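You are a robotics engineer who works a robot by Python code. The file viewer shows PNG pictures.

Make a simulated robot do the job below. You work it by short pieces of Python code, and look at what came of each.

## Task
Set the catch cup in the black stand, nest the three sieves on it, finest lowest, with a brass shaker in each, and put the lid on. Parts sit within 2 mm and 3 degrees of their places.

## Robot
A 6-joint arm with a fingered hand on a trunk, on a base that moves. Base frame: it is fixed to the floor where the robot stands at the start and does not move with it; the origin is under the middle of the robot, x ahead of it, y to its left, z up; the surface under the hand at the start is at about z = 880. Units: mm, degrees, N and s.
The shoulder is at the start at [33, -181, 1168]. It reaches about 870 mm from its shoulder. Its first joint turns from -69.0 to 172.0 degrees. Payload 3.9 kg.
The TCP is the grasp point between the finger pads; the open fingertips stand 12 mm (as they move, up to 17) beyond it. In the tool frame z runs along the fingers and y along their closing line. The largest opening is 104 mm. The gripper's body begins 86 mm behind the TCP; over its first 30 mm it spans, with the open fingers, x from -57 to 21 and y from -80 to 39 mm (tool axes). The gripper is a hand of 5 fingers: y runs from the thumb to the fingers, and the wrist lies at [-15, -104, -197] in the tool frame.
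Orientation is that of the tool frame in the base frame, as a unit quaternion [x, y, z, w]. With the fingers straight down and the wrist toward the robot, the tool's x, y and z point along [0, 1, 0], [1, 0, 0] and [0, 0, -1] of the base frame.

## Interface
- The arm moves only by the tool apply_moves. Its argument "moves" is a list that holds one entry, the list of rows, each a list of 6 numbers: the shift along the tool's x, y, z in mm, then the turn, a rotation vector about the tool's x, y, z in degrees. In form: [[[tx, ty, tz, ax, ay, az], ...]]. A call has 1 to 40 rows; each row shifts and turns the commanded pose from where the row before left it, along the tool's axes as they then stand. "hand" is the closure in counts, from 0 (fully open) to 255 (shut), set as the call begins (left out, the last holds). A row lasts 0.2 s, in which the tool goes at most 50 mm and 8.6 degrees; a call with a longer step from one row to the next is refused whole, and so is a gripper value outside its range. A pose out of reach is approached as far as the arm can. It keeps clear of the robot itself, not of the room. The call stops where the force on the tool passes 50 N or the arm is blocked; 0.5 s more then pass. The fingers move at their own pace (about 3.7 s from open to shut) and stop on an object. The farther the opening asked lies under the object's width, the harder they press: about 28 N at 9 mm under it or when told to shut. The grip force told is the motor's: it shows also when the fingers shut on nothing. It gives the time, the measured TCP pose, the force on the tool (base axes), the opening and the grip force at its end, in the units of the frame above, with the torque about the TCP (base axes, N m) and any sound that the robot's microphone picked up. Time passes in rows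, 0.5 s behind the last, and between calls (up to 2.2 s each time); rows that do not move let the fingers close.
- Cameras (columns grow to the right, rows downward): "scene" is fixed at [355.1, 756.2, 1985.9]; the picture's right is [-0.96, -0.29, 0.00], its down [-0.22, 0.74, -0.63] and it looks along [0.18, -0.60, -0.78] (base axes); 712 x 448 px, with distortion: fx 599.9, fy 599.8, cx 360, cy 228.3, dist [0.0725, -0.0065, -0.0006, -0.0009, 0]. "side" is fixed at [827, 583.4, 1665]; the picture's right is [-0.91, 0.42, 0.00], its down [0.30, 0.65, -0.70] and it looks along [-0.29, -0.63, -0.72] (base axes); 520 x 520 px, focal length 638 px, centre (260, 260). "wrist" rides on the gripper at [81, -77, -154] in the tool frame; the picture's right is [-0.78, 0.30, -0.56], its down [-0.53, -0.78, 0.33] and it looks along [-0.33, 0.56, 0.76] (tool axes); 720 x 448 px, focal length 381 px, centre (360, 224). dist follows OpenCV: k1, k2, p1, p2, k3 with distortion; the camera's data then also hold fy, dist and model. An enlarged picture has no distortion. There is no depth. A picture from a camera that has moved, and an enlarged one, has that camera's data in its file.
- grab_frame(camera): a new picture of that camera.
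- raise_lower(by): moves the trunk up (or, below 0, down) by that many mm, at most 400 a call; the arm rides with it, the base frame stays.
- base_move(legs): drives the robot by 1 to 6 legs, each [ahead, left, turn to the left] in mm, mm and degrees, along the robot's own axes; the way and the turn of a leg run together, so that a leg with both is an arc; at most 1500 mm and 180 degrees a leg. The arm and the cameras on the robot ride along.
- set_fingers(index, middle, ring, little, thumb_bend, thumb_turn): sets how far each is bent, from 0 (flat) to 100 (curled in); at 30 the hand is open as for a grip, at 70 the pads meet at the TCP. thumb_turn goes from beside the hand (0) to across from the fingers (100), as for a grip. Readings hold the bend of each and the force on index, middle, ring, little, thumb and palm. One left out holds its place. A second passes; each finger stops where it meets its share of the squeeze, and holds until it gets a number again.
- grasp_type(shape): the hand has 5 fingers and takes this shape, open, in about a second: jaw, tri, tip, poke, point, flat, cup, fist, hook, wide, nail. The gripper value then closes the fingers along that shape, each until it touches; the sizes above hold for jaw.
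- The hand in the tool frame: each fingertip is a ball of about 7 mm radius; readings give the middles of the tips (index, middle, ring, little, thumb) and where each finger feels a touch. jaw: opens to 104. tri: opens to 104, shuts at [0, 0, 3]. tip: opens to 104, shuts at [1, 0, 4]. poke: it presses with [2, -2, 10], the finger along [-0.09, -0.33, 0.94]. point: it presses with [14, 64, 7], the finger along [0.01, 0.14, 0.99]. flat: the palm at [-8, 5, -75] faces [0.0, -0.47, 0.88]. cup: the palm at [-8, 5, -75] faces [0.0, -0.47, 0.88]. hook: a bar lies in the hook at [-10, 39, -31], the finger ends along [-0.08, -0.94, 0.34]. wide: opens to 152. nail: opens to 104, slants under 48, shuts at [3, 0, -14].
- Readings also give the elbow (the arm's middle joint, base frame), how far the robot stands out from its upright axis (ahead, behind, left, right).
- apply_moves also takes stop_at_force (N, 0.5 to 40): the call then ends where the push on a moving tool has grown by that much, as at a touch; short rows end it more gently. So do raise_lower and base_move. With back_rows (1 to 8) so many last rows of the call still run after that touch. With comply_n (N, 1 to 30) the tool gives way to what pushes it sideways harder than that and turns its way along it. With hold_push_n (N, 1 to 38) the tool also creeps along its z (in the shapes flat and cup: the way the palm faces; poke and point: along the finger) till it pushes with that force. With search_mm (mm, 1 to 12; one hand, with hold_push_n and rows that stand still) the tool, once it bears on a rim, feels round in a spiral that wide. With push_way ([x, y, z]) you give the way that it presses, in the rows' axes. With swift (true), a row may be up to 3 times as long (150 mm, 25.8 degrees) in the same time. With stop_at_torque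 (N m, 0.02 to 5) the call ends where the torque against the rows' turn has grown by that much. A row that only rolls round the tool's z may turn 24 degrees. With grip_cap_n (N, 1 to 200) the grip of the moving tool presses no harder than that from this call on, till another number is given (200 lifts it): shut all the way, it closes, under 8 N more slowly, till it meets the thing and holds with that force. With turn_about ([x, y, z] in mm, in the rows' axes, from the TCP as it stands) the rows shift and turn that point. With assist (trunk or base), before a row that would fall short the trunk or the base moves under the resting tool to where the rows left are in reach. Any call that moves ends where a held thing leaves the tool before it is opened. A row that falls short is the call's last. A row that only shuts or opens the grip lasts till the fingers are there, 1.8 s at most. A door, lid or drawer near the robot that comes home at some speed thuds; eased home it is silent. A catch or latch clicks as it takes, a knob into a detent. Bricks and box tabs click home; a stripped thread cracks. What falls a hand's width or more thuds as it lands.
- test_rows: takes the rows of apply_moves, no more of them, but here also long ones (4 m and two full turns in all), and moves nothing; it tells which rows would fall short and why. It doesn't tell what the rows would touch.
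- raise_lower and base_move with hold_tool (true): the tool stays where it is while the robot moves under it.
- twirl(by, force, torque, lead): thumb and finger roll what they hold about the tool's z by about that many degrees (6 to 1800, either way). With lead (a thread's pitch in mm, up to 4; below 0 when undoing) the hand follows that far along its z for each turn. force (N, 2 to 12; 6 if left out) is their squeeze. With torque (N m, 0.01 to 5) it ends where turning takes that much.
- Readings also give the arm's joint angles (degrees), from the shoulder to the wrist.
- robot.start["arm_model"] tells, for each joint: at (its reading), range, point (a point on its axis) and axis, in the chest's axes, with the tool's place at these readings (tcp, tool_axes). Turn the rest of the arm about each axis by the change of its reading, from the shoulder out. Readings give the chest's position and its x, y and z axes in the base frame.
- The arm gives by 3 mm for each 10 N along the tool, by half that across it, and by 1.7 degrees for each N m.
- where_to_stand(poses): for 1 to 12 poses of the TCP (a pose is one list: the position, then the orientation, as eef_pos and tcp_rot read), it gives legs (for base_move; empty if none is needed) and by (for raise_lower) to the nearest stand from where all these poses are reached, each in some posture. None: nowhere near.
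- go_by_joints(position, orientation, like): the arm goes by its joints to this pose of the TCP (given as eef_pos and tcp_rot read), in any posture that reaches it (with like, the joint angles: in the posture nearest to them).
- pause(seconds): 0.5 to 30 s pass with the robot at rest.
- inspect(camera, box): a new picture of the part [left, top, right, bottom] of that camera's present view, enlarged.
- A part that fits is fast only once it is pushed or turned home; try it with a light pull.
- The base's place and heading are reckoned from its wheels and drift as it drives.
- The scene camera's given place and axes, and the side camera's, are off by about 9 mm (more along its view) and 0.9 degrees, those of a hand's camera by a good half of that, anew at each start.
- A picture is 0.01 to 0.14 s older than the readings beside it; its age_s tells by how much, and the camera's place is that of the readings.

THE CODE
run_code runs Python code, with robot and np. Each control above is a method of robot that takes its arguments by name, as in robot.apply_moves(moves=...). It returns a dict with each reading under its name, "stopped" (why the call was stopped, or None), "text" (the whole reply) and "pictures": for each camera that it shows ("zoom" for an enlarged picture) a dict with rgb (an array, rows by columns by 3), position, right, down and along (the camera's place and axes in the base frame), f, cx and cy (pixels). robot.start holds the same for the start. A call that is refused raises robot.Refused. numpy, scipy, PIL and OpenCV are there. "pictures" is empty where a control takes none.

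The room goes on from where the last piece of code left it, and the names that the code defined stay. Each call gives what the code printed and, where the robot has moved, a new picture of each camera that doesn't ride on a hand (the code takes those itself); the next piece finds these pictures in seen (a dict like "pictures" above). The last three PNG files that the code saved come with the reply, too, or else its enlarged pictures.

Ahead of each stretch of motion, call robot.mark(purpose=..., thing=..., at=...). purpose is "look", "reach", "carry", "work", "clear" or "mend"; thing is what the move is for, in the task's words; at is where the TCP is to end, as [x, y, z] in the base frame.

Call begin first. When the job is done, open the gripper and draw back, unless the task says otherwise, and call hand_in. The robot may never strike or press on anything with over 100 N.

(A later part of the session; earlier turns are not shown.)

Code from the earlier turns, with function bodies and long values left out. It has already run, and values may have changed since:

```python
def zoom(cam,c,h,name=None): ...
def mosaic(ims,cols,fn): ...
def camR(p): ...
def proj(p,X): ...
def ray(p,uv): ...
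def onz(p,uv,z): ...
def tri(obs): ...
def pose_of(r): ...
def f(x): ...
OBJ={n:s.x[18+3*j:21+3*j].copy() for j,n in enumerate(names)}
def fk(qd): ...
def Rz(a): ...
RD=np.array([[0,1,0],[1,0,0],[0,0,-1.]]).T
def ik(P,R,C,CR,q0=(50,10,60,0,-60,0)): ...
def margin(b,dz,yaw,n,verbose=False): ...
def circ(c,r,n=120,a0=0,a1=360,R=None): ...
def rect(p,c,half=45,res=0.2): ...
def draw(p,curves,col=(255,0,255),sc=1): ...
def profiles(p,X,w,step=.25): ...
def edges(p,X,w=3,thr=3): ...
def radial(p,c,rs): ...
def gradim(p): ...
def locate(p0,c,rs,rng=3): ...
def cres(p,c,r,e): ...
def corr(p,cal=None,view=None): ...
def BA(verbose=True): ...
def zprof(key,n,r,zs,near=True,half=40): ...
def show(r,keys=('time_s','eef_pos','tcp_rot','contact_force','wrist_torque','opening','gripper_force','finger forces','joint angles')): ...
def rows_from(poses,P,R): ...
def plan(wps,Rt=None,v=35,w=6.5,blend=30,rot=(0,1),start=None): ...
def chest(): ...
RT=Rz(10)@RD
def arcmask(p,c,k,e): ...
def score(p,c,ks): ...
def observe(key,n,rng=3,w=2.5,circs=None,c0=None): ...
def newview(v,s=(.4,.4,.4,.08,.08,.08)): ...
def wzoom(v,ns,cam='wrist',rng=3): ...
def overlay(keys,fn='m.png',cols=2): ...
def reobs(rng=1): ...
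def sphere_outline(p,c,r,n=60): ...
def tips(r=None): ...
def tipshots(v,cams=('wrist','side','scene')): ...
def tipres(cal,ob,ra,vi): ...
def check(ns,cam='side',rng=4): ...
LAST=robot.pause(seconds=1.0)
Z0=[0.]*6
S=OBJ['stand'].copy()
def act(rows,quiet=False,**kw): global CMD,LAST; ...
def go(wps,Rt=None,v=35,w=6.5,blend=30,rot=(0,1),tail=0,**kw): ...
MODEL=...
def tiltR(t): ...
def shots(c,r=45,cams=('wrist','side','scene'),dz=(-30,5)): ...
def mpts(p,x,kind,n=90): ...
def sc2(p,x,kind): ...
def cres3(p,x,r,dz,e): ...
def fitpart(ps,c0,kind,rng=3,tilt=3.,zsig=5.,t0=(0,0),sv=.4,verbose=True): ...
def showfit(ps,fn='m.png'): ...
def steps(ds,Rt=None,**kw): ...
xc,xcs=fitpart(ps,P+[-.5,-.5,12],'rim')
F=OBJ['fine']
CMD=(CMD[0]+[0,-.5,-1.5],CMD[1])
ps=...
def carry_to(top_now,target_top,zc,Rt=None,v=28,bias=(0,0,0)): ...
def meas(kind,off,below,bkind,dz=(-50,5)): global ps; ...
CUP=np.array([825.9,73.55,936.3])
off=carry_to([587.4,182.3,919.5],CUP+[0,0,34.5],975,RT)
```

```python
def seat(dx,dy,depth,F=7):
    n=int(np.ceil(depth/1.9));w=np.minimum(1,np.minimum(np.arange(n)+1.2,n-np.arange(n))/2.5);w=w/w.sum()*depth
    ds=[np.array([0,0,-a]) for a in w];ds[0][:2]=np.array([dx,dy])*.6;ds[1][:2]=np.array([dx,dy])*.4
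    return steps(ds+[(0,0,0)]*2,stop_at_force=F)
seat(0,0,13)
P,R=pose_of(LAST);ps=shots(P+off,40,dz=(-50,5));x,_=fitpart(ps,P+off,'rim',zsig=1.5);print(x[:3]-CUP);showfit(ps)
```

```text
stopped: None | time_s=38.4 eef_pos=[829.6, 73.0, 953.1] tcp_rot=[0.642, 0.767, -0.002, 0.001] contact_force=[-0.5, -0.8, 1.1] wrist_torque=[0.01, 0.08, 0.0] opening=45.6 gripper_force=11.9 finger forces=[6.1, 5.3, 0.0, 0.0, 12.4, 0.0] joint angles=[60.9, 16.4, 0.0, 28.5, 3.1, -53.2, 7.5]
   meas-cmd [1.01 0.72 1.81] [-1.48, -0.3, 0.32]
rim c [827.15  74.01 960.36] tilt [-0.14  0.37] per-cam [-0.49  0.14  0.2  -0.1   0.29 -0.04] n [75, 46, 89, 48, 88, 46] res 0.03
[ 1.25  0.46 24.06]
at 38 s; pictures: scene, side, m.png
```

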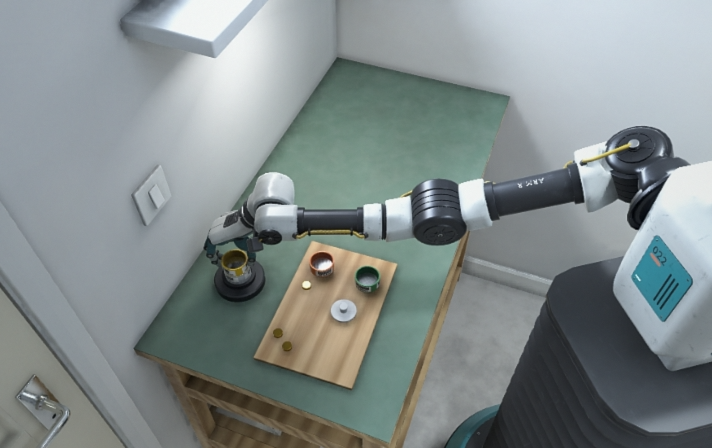

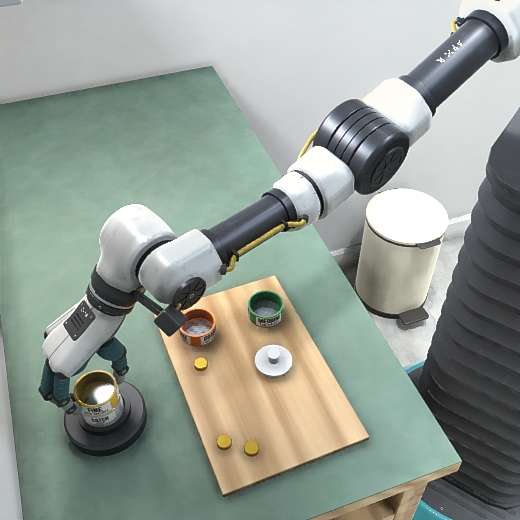

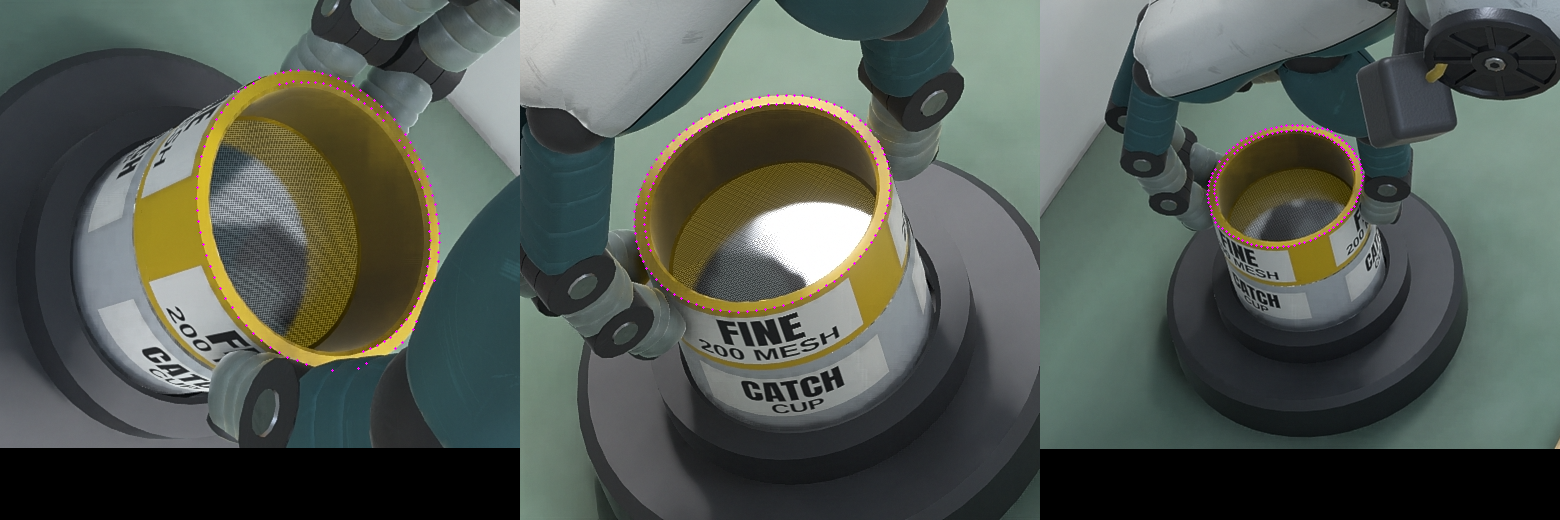

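```python
steps([(-.7,-.1,-.5),(-.7,-.1,-.5),(0,0,0),(0,0,0)],stop_at_force=8)
P,R=pose_of(LAST);ps=shots(P+off,40,dz=(-50,5));x,_=fitpart(ps,P+off,'rim',zsig=1.5);print(x[:3]-CUP,x[:3]-S)
```

```text
stopped: None | time_s=39.4 eef_pos=[829.1, 72.5, 952.7] tcp_rot=[0.642, 0.767, -0.001, 0.001] contact_force=[-0.4, 0.8, 3.7] wrist_torque=[0.03, 0.01, 0.0] opening=45.6 gripper_force=11.9 finger forces=[6.7, 5.6, 0.0, 0.1, 12.5, 0.0] joint angles=[60.5, 16.5, 0.0, 29.2, 3.3, -53.4, 7.5]
   meas-cmd [1.91 0.42 2.41] [-0.25, 0.34, 2.64]
rim c [826.27  73.8  961.44] tilt [ 0.1  -0.08] per-cam [-0.83 -1.19  0.65  0.6   0.18  0.59] n [79, 46, 90, 48, 85, 45] res 0.23
[ 0.37  0.25 25.14] [ 0.81 -0.22 50.04]
at 39 s; pictures: scene, side, 188_zoom.png, 190_zoom.png, 192_zoom.png
```

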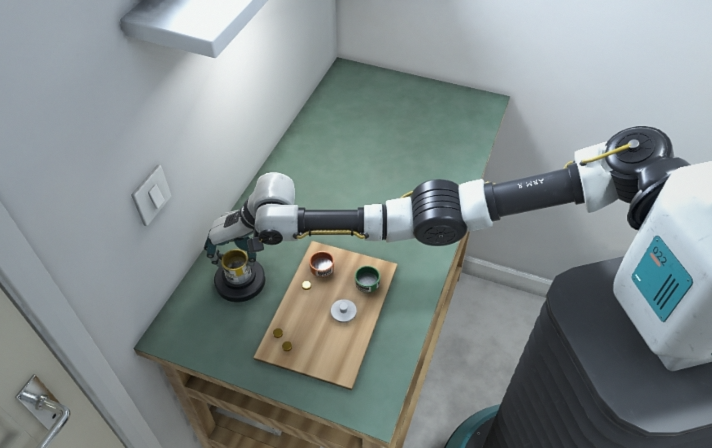

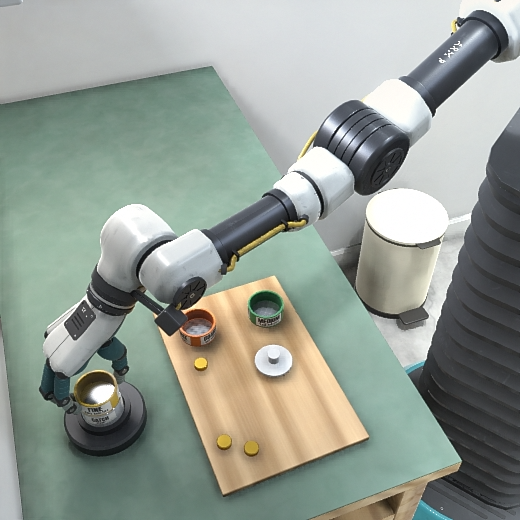

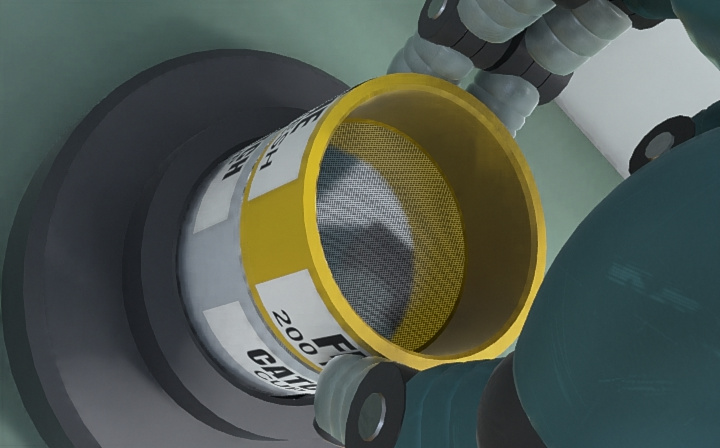

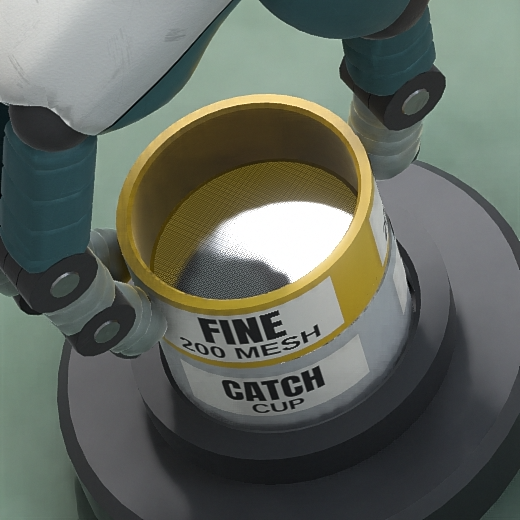

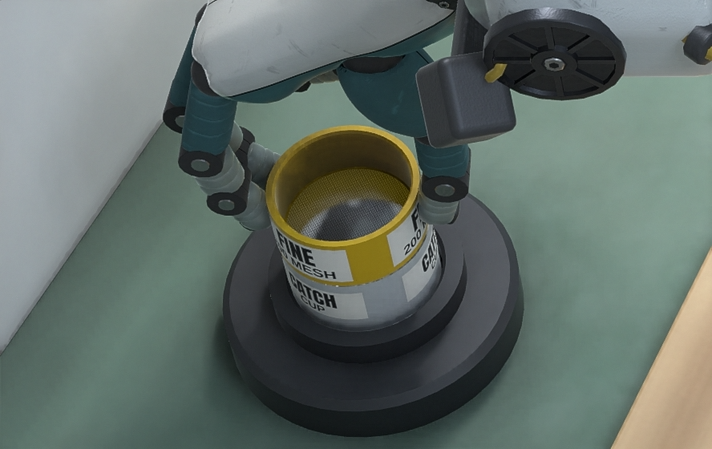

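```python
robot.mark(purpose='clear',thing='fine sieve',at=[815,72,995])
act([Z0]*3+plan([(CMD[0][0],CMD[0][1],988),(812,71,995)],v=20,blend=12,start=CMD),hand=60)
LAST=robot.grasp_type(shape='tip');print(LAST['fingertips'],LAST['opening'])
s=OBJ['s1'];print(s)
robot.mark(purpose='reach',thing='brass shaker',at=[s[0],s[1],900])
go([(s[0]+25,s[1]+4,990),(s[0],s[1],960),(s[0],s[1],922)],RT,v=24,blend=25,tail=2,hand=165)
print(LAST['fingertips'],LAST['bend'])
ps=shots(s,45,dz=(-8,45));xs,_=fitpart(ps,s,'sh',zsig=.1,tilt=.05);showfit(ps)
x,_=fitpart(shots(CUP+[0,0,24],40,cams=('side','scene')),CUP+[0,0,24],'rim',zsig=.2);TOP=x[:3]
```

```text
stopped: None | time_s=42.5 eef_pos=[812.7, 71.3, 996.5] tcp_rot=[0.642, 0.767, -0.001, 0.001] contact_force=[0.3, -0.5, 0.4] wrist_torque=[0.03, 0.01, -0.03] opening=79.5 gripper_force=0.0 finger forces=[0.0, 0.1, 0.0, 0.1, 0.0, 0.1] joint angles=[54.0, 17.4, 0.0, 49.7, 4.4, -67.6, 9.2]
   meas-cmd [0.7 0.3 1.5] None
[[0.2, 58.1, 1.9], [-8.8, -2.6, -43.7], [-25.5, -8.6, -54.8], [-36.2, -8.9, -62.2], [0.4, -59.3, 1.7]] 92.5
[676.68  53.09 897.37]
stopped: None | time_s=46.7 eef_pos=[678.1, 53.0, 923.9] tcp_rot=[0.642, 0.767, -0.002, 0.002] contact_force=[0.3, -0.4, -0.2] wrist_torque=[-0.01, 0.02, -0.02] opening=38.2 gripper_force=0.1 finger forces=[0.0, 0.1, 0.1, 0.0, 0.0, 0.2] joint angles=[21.4, 18.2, 0.0, 90.7, 5.4, -76.8, 19.5]
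   meas-cmd [ 1.42 -0.09  1.9 ] [0.1, -0.27, -0.13]
[[-0.6, 25.2, 4.3], [-9.4, -3.7, -46.9], [-24.6, -6.8, -55.3], [-35.2, -7.8, -62.0], [-0.1, -25.9, 3.4]] [55.0, 93.0, 95.0, 96.0, 55.0, 100.0]
sh c [676.46  52.78 897.36] tilt [-0. -0.] per-cam [-0.4  -0.55  0.21  0.27  0.19  0.28] n [83, 90, 90] res 0.02
rim c [826.47  73.17 960.33] tilt [-0.1  -0.02] per-cam [-0.03 -0.03  0.03  0.03] n [90, 48, 90, 47] res 0.02
at 47 s; pictures: scene, side, m.png
```

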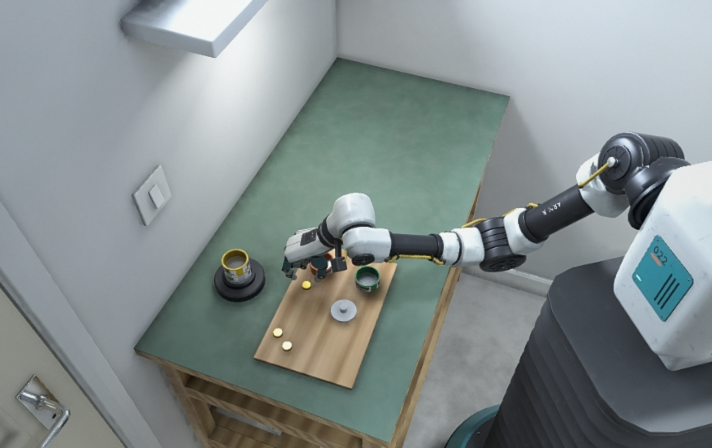

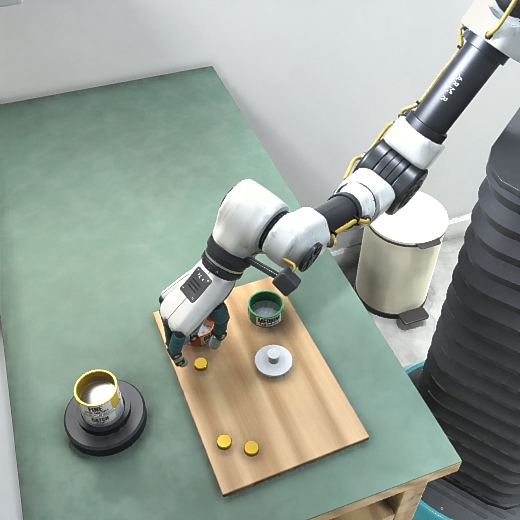

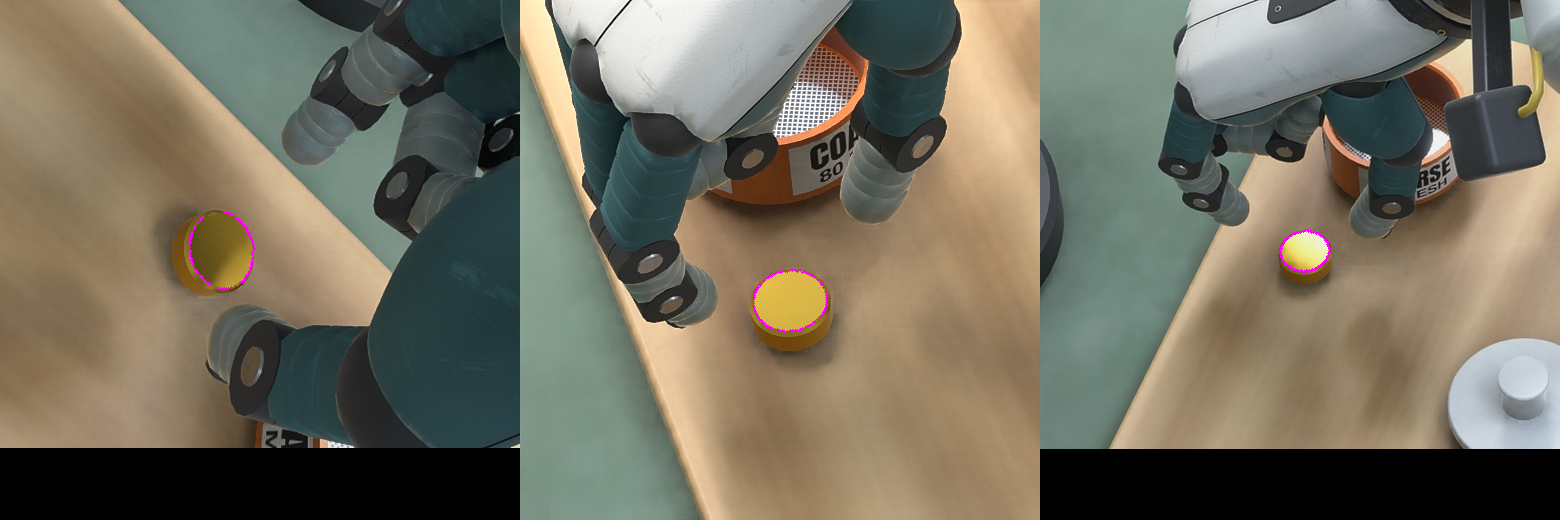

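```python
P,R=pose_of(LAST)
for n,uv in {'dip':[(430,75),(155,303),(250,203)],'pip':[(490,15),(131,263),(231,169)],'thumb':[(353,367),(402,145),(447,208)]}.items():
    X,e=tri(list(zip(ps,uv)));print(n,R.T@(X-P),e)
tipshots('v9',cams=('side','scene'))
```

```text
dip [ 7.2  33.74 -9.21] [1.5, 1.5, 2.4]
pip [  9.21  38.79 -31.46] [1.0, 1.3, 2.0]
thumb [  7.27 -37.31 -16.26] [0.6, 0.3, 0.8]
at 47 s; pictures: m.png
```

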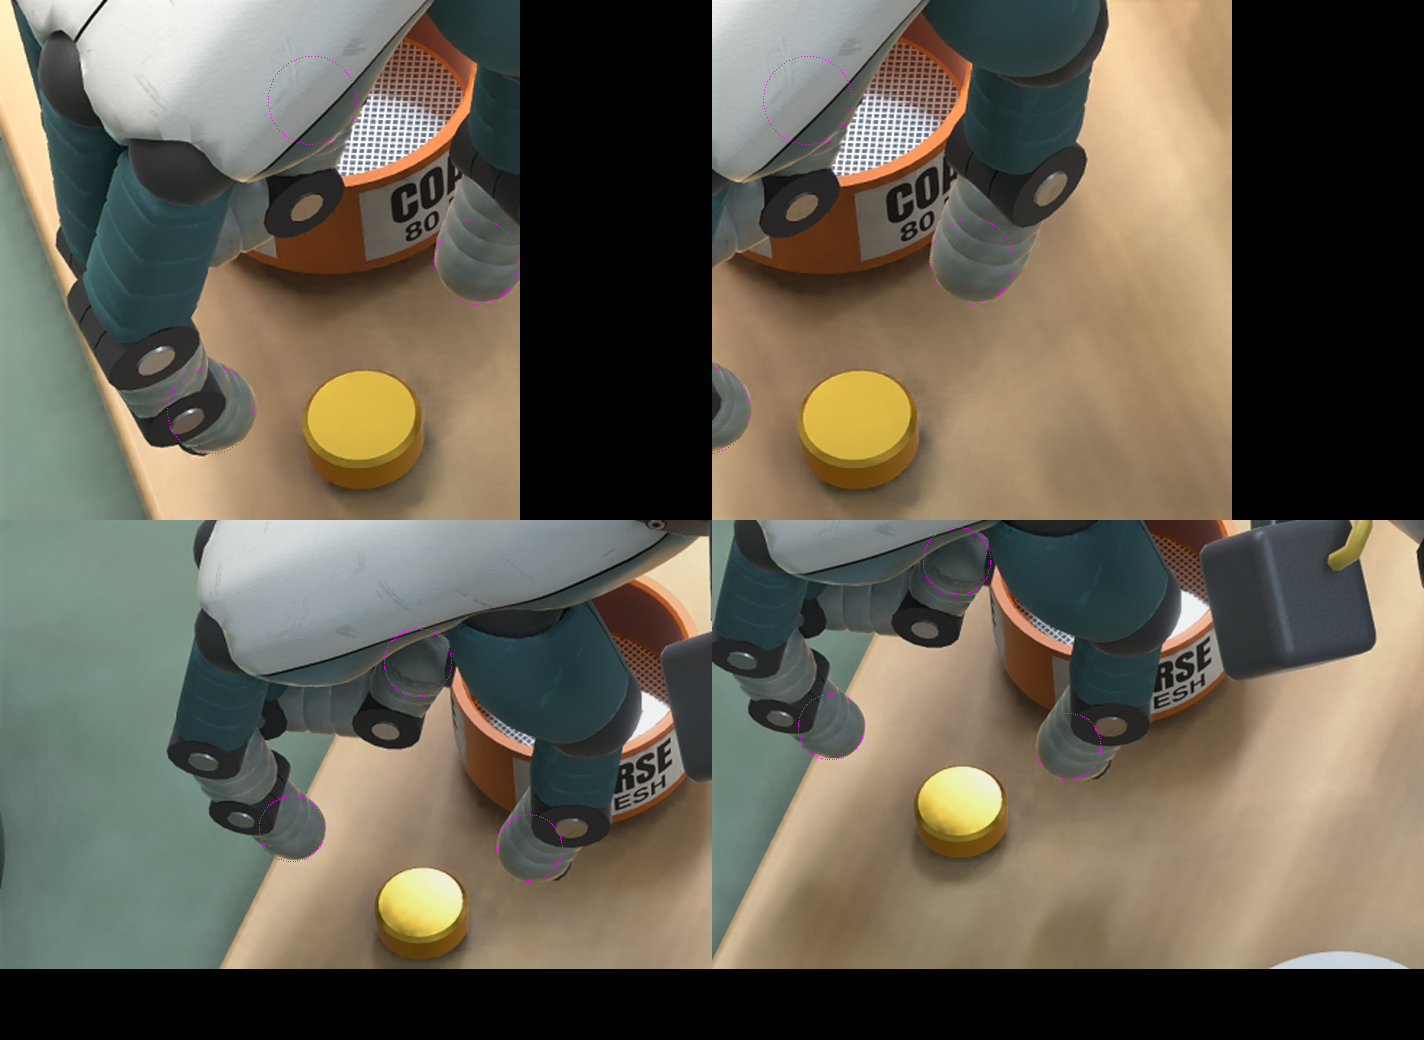

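```python
steps([(-.6,.2,-4),(-.5,.1,-5),(0,0,-5),(0,0,-4),(0,0,-3),(0,0,-2),(0,0,-1),(0,0,-.7)],stop_at_force=3)
print(LAST['fingertips'],LAST.get('touch'))
```

```text
stopped: stopped in row 8: the force on the tool changed by as much as was asked; the commanded pose now lies on the row's line, as far along as the tool got | time_s=49.2 eef_pos=[675.6, 52.7, 901.8] tcp_rot=[0.642, 0.767, -0.002, 0.002] contact_force=[0.7, -0.6, 0.7] wrist_torque=[-0.05, 0.03, 0.04] opening=38.1 gripper_force=0.1 finger forces=[0.4, 0.0, 0.0, 0.0, 0.0, 0.1] joint angles=[20.3, 17.3, 0.0, 88.0, 4.5, -73.0, 19.5]
   meas-cmd [0. 0. 0.] None
[[-0.6, 25.2, 4.3], [-9.4, -3.7, -46.9], [-24.6, -6.8, -55.3], [-35.2, -7.8, -62.0], [-0.1, -25.9, 3.4]] [[3.9, 26.9, 12.0], None, None, None, None]
at 49 s; pictures: scene, side
```

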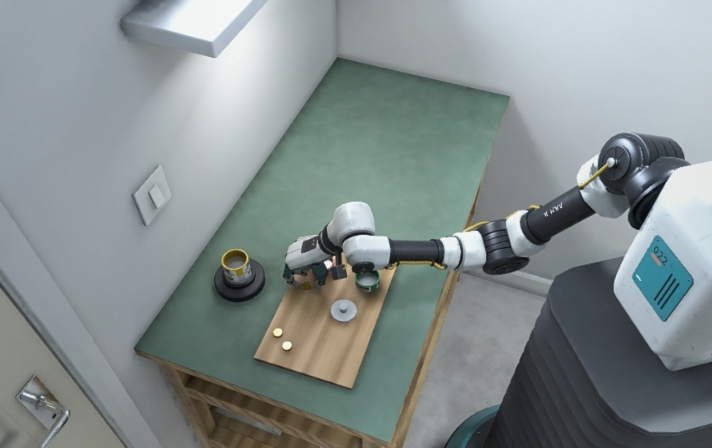

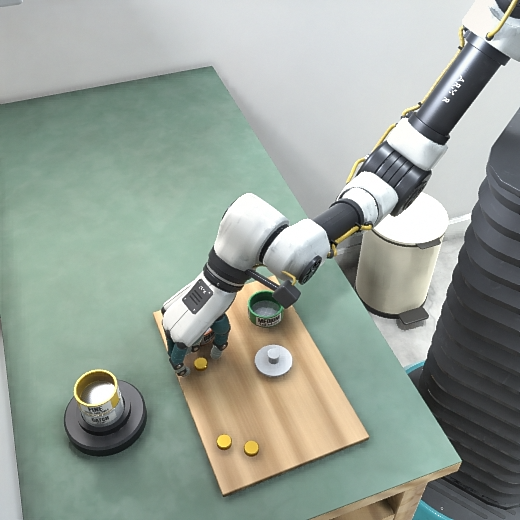

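```python
steps([(.6,.3,-1.0)]+[(0,0,0)]*5,hand=255,grip_cap_n=6)
print(LAST['fingertips'],LAST.get('touch'))
ps=shots(s,30,dz=(-8,15));xs,_=fitpart(ps,s,'sh',zsig=.5,tilt=3);showfit(ps)
```

```text
stopped: None | time_s=50.9 eef_pos=[677.6, 53.2, 900.6] tcp_rot=[0.642, 0.767, 0.0, 0.002] contact_force=[0.5, 0.3, 2.8] wrist_torque=[-0.01, 0.07, -0.03] opening=17.5 gripper_force=6.4 finger forces=[4.9, 0.0, 0.0, 0.0, 6.2, 0.1] joint angles=[20.3, 17.5, 0.0, 87.9, 4.6, -72.8, 19.5]
   meas-cmd [ 1.4  0.2 -0.2] [0.87, 0.01, 3.47]
[[2.1, 13.1, 3.2], [-9.1, -2.2, -50.5], [-24.0, -6.9, -57.7], [-35.7, -8.1, -63.1], [-0.2, -16.8, 2.7]] [[0.5, 7.1, 5.5], None, None, None, [0.9, -13.9, 6.9]]
sh c [675.16  52.7  897.03] tilt [-0.24 -0.36] per-cam [-0.57  0.12  0.18 -0.07  0.39 -0.05] n [68, 66, 50] res 0.22
at 51 s; pictures: scene, side, m.png
```

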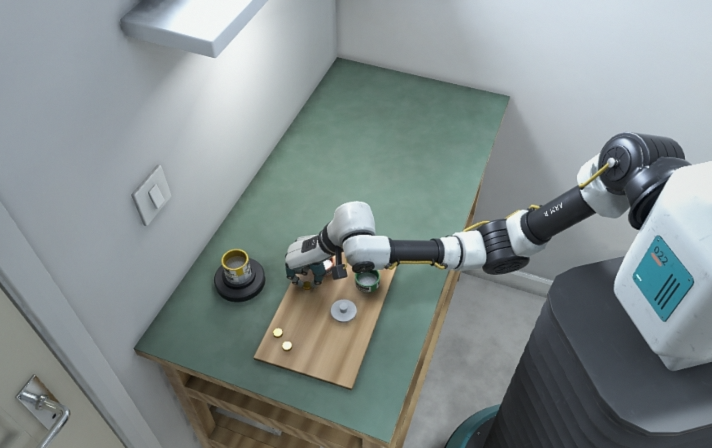

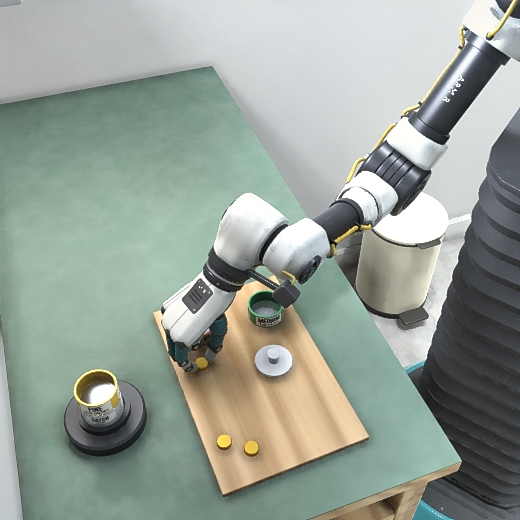

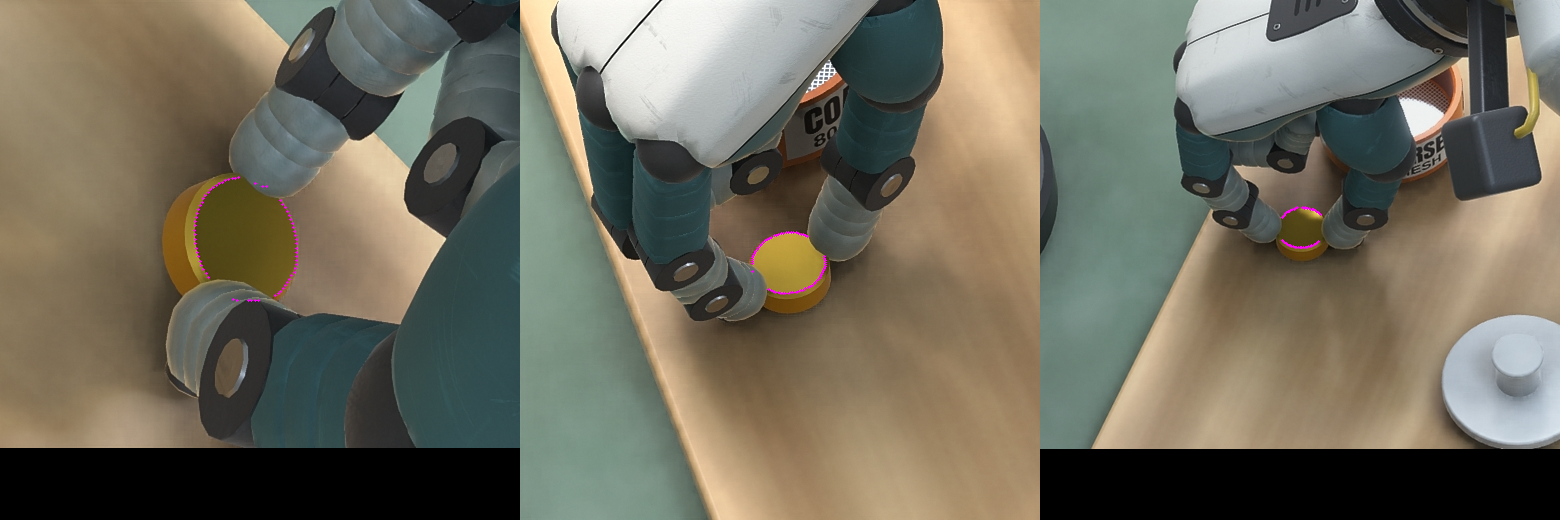

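```python
P,R=pose_of(LAST);off=xs[:3]-P;print(off)
G=TOP-off+[0,0,8+8]
robot.mark(purpose='carry',thing='brass shaker',at=list(G-[0,0,12]))
steps([(0,0,4),(0,0,8),(0,0,10)])
if LAST['opening']>13 and LAST['finger forces'][4]>2:
    go([(CMD[0][0]+10,CMD[0][1],975),(G[0]-60,G[1]-8,G[2]+14),(G[0],G[1],G[2]+14),G],RT,v=26,blend=30,tail=3)
P,R=pose_of(LAST);print(LAST['fingertips'],LAST.get('touch'))
ps=shots(P+off,36,dz=(-25,15));xs,_=fitpart(ps,P+off,'sh',zsig=1.5,tilt=5);showfit(ps);print(xs[:3]-TOP)
```

```text
[-2.44 -0.5  -3.57]
stopped: stopped in row 3: the held thing left the tool; the commanded pose is now the measured one | time_s=52.0 eef_pos=[675.5, 53.4, 921.5] tcp_rot=[0.642, 0.767, -0.002, 0.002] contact_force=[-0.1, 0.2, 0.2] wrist_torque=[0.01, 0.0, -0.01] opening=2.3 gripper_force=0.1 finger forces=[0.1, 0.0, 0.0, 0.0, 0.0, 0.0] joint angles=[21.1, 18.1, 0.0, 90.7, 5.2, -76.5, 19.5]
   meas-cmd [0. 0. 0.] None
[[1.3, 7.0, 4.1], [-9.2, -4.6, -50.9], [-25.0, -7.2, -57.6], [-37.0, -8.0, -63.8], [-0.4, -10.0, 3.6]] None
sh c [672.02  53.77 921.38] tilt [-0.53 -7.18] per-cam [ 0.27  0.04 -0.27  0.01 -0.01 -0.04] n [10, 23, 6] res 0.4
[-154.46  -19.4   -38.95]
at 52 s; pictures: scene, side, m.png
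```

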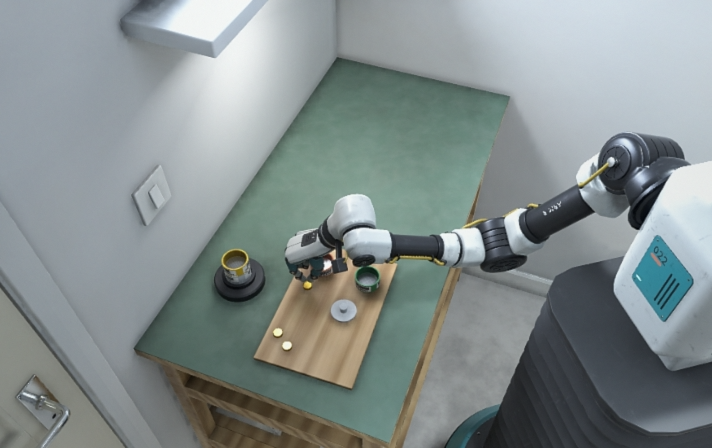

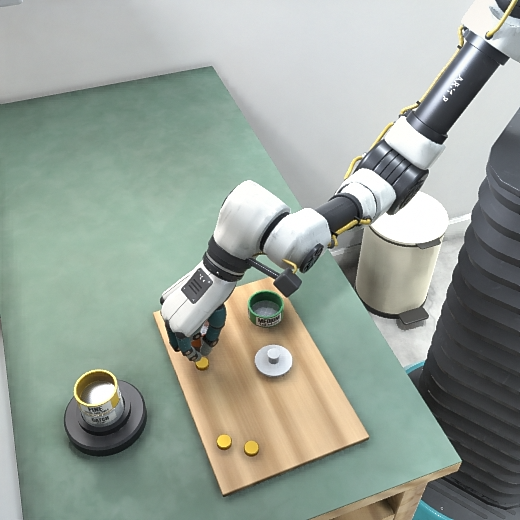

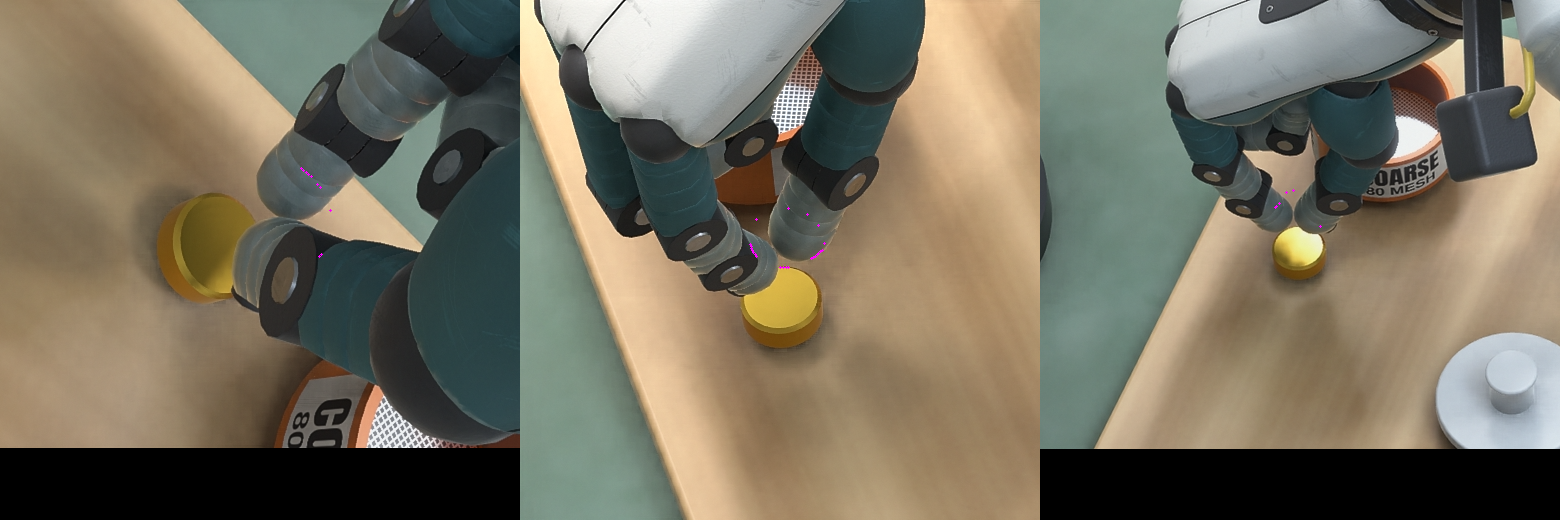

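```python
ps=shots(s,30,dz=(-8,15));xs,_=fitpart(ps,s+[-1.5,0,0],'sh',zsig=.1,tilt=.05);s=xs[:3].copy()
robot.mark(purpose='mend',thing='brass shaker',at=[s[0],s[1],890])
LAST=robot.grasp_type(shape='nail');print(LAST['fingertips'],LAST['opening'])
steps([(0,0,-1.5)]*6+[(0,0,0)]*2,hand=180)
print(LAST['fingertips'],LAST['bend'])
ps=shots(s,45,dz=(-8,45));showfit(ps)
```

```text
sh c [674.    52.75 897.35] tilt [-0.   -0.01] per-cam [-0.84 -0.61  0.42  0.29  0.42  0.32] n [63, 74, 67] res 0.21
[[0.6, 53.9, 3.2], [-8.5, -4.5, -47.3], [-25.1, -7.4, -55.3], [-37.2, -7.8, -62.2], [0.3, -55.8, 2.2]] 94.3
stopped: None | time_s=54.8 eef_pos=[675.6, 53.6, 912.5] tcp_rot=[0.642, 0.767, -0.002, 0.002] contact_force=[-0.3, -0.1, 0.2] wrist_torque=[0.05, -0.01, 0.0] opening=30.2 gripper_force=0.0 finger forces=[0.0, 0.0, 0.0, 0.0, 0.0, 0.1] joint angles=[20.6, 17.7, 0.0, 89.7, 4.9, -75.1, 19.5]
   meas-cmd [0.1 0.2 0. ] [-0.02, -0.46, -0.09]
[[2.0, 21.8, -13.6], [-8.5, -4.5, -47.3], [-25.1, -7.4, -55.3], [-35.4, -8.3, -62.5], [1.6, -22.3, -14.8]] [70.0, 93.0, 95.0, 96.0, 50.0, 100.0]
at 55 s; pictures: scene, side, m.png
```

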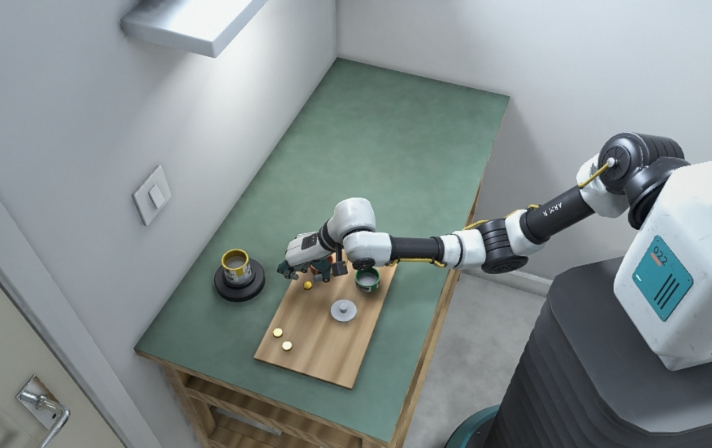

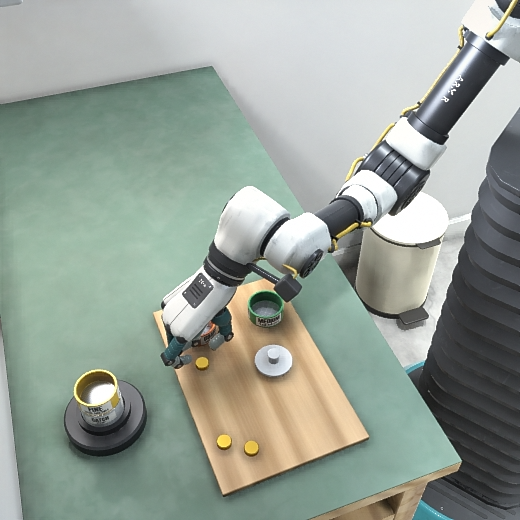

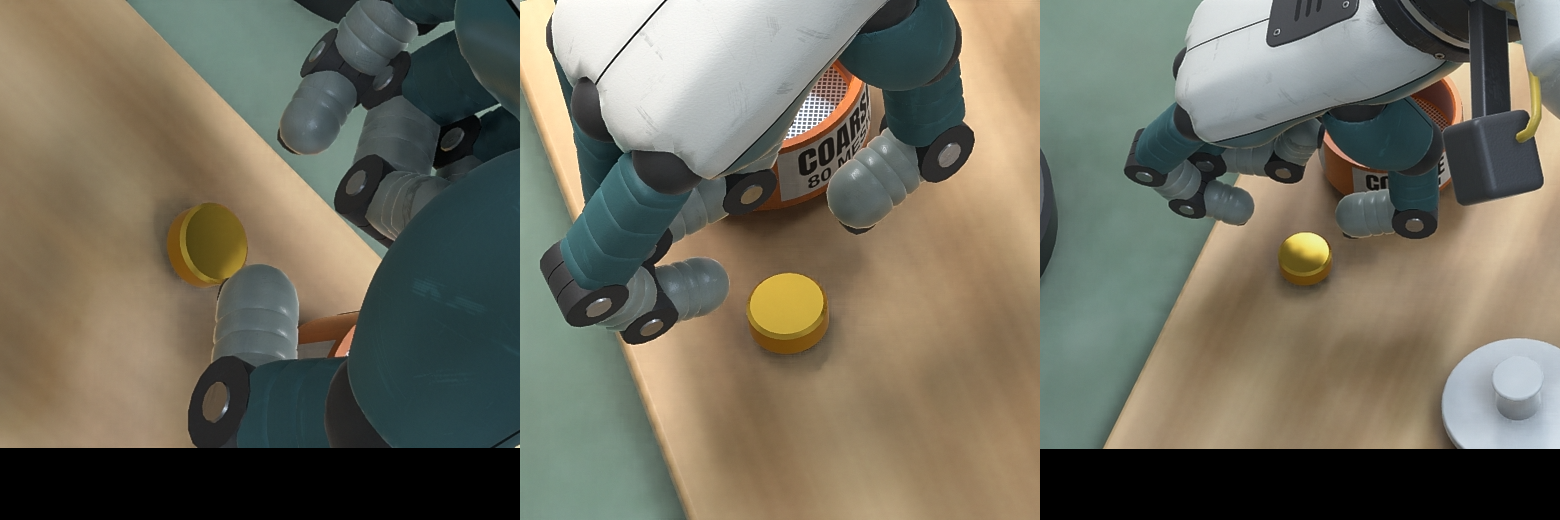

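```python
P,R=pose_of(LAST)
for n,uv in {'mid dip':[(455,188),(229,195),(340,173)],'idx dip':[(415,58),(131,328),(242,209)],'thumb':[(316,402),(430,155),(471,224)]}.items():
    X,e=tri(list(zip(ps,uv)));print(n,R.T@(X-P),e)
for yaw in [10,16,22]:
    Rr=Rz(yaw)@RD;Pt=np.r_[s[:2],885]-Rr@[2.3,0,0];print(yaw,Rr.T@(OBJ['coarse']-Pt))
```

```text
mid dip [ -3.64   4.03 -29.65] [0.2, 0.1, 0.2]
idx dip [  6.75  38.86 -16.16] [0.5, 0.4, 0.8]
thumb [  8.22 -45.12 -20.91] [0.2, 0.2, 0.4]
10 [-49.84 -24.68 -34.43]
16 [-46.97 -30.   -34.43]
22 [-43.57 -34.98 -34.43]
at 55 s; pictures: none, as the robot has not moved
```

```python
RN=Rz(18)@RD
G=np.r_[s[:2],887.5]-RN@[2.3,-.3,0]
go([G],RN,v=8,w=3,rot=(0,.8),stop_at_force=3)
act([Z0]*3,hold_push_n=3)
print(LAST['fingertips'],LAST.get('touch'))
P,R=pose_of(LAST);print('shaker in tool',R.T@(s-P))
if LAST['finger forces'][2]<.5 and LAST['finger forces'][1]<.5 and P[2]<887 and abs((R.T@(s-P))[0]-2.3)<2:
    act([Z0]*4,hand=255,grip_cap_n=5,hold_push_n=3);print(LAST['fingertips'],LAST.get('touch'))
ps=shots(s,36,dz=(-8,25));xs,_=fitpart(ps,s,'sh',zsig=.5,tilt=3);showfit(ps)
```

```text
stopped: None | time_s=56.5 eef_pos=[676.9, 48.4, 888.1] tcp_rot=[0.588, 0.809, 0.0, 0.002] contact_force=[0.1, -0.1, -0.1] wrist_torque=[0.0, -0.04, 0.0] opening=30.2 gripper_force=0.0 finger forces=[0.1, 0.0, 0.0, 0.0, 0.1, 0.0] joint angles=[18.9, 19.9, 0.0, 87.4, 11.8, -69.8, 11.9]
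   meas-cmd [ 1.9  -2.25  0.6 ] None
stopped: None | time_s=57.6 eef_pos=[675.6, 48.3, 882.9] tcp_rot=[0.588, 0.809, 0.0, 0.002] contact_force=[0.5, -0.7, 0.2] wrist_torque=[-0.03, 0.03, 0.02] opening=30.2 gripper_force=0.0 finger forces=[0.1, 0.0, 0.0, 0.0, 0.1, 0.1] joint angles=[18.8, 19.7, 0.0, 86.8, 11.7, -69.1, 11.8]
   meas-cmd [0. 0. 0.] [-0.05, 0.05, -0.1]
[[2.0, 21.8, -13.6], [-8.5, -4.5, -47.3], [-25.1, -7.4, -55.3], [-35.6, -7.8, -61.0], [1.6, -22.3, -14.8]] None
shaker in tool [  4.68  -0.12 -14.47]
sh c [674.6   52.99 897.54] tilt [ 0.08 -0.02] per-cam [ 0.37 -0.24 -0.16  0.08 -0.21  0.15] n [88, 72, 78] res 0.24
at 58 s; pictures: scene, side, m.png
```

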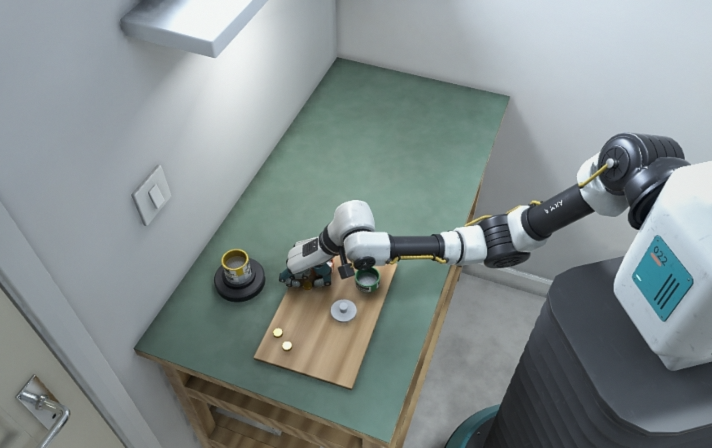

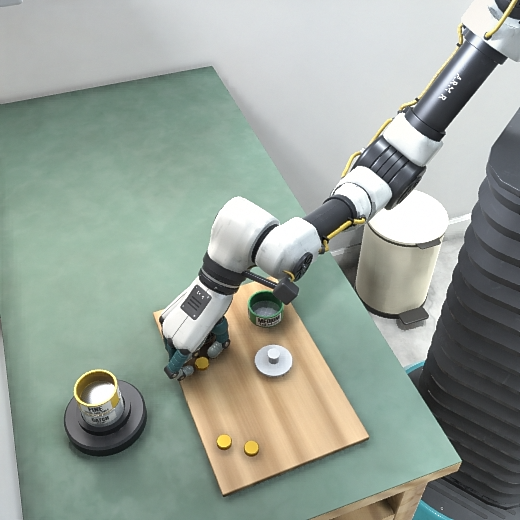

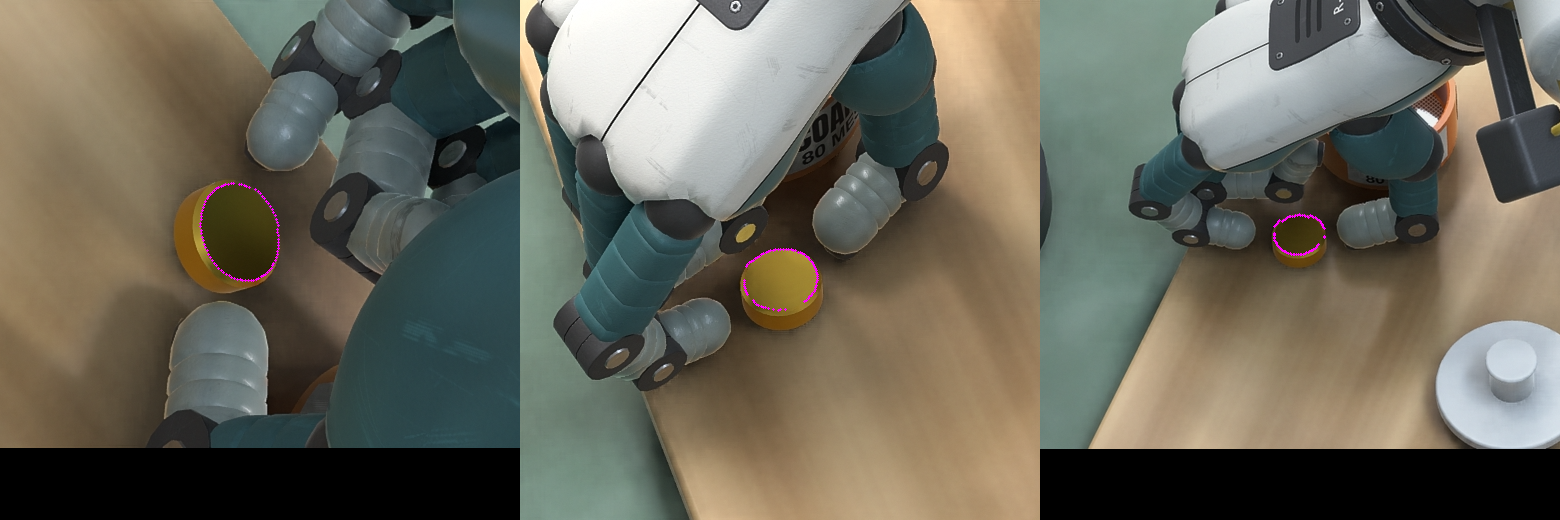

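```python
s=np.array([674.4,53.0,897.4])
act([[1.2,0,0,0,0,0],[1.0,0,0,0,0,0]]+[Z0]*3,hold_push_n=3)
print(LAST['fingertips'],LAST.get('touch'))
P,R=pose_of(LAST);print('shaker in tool',R.T@(s-P))
if LAST['finger forces'][2]<.5 and LAST['finger forces'][1]<.5 and LAST['finger forces'][0]+LAST['finger forces'][4]>1 and abs((R.T@(s-P))[0]-2.3)<1.8:
    act([Z0]*4,hand=255,grip_cap_n=5,hold_push_n=3);print(LAST['fingertips'],LAST.get('touch'))
ps=shots(s,36,dz=(-8,25));xs,_=fitpart(ps,s,'sh',zsig=.5,tilt=3);showfit(ps)
```

```text
stopped: None | time_s=58.8 eef_pos=[674.8, 50.6, 881.3] tcp_rot=[0.588, 0.809, 0.0, 0.002] contact_force=[0.4, -1.9, 2.6] wrist_torque=[0.01, 0.0, -0.02] opening=30.5 gripper_force=0.2 finger forces=[2.4, 0.1, 0.1, 0.0, 0.2, 0.0] joint angles=[18.9, 19.2, 0.0, 86.5, 11.2, -68.8, 11.8]
   meas-cmd [0. 0. 0.] [0.15, -0.94, 2.33]
[[2.0, 21.8, -13.6], [-8.5, -4.5, -47.3], [-25.1, -7.4, -55.3], [-35.6, -7.8, -61.0], [1.6, -22.3, -14.8]] [[6.2, 17.3, -6.8], None, None, None, None]
shaker in tool [  2.35   0.4  -16.11]
stopped: None | time_s=60.7 eef_pos=[676.5, 51.8, 881.0] tcp_rot=[0.589, 0.808, 0.0, 0.002] contact_force=[0.0, -0.4, 4.5] wrist_torque=[0.03, -0.04, -0.03] opening=15.4 gripper_force=5.0 finger forces=[8.2, 0.1, 0.0, 0.0, 5.8, 0.0] joint angles=[18.8, 19.3, 0.0, 86.5, 11.2, -68.6, 11.9]
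   meas-cmd [0. 0. 0.] [0.54, -0.43, 3.16]
[[2.6, 13.8, -14.1], [-9.2, -3.9, -56.3], [-24.8, -7.0, -62.8], [-36.0, -6.7, -68.0], [2.7, -16.2, -14.9]] [[2.9, 11.9, -11.2], None, None, None, [2.3, -11.6, -14.2]]
sh c [674.32  52.47 897.37] tilt [0.08 0.31] per-cam [ 0.06 -0.01  0.03 -0.01 -0.09  0.02] n [69, 64, 63] res 0.26
at 61 s; pictures: scene, side, m.png
```

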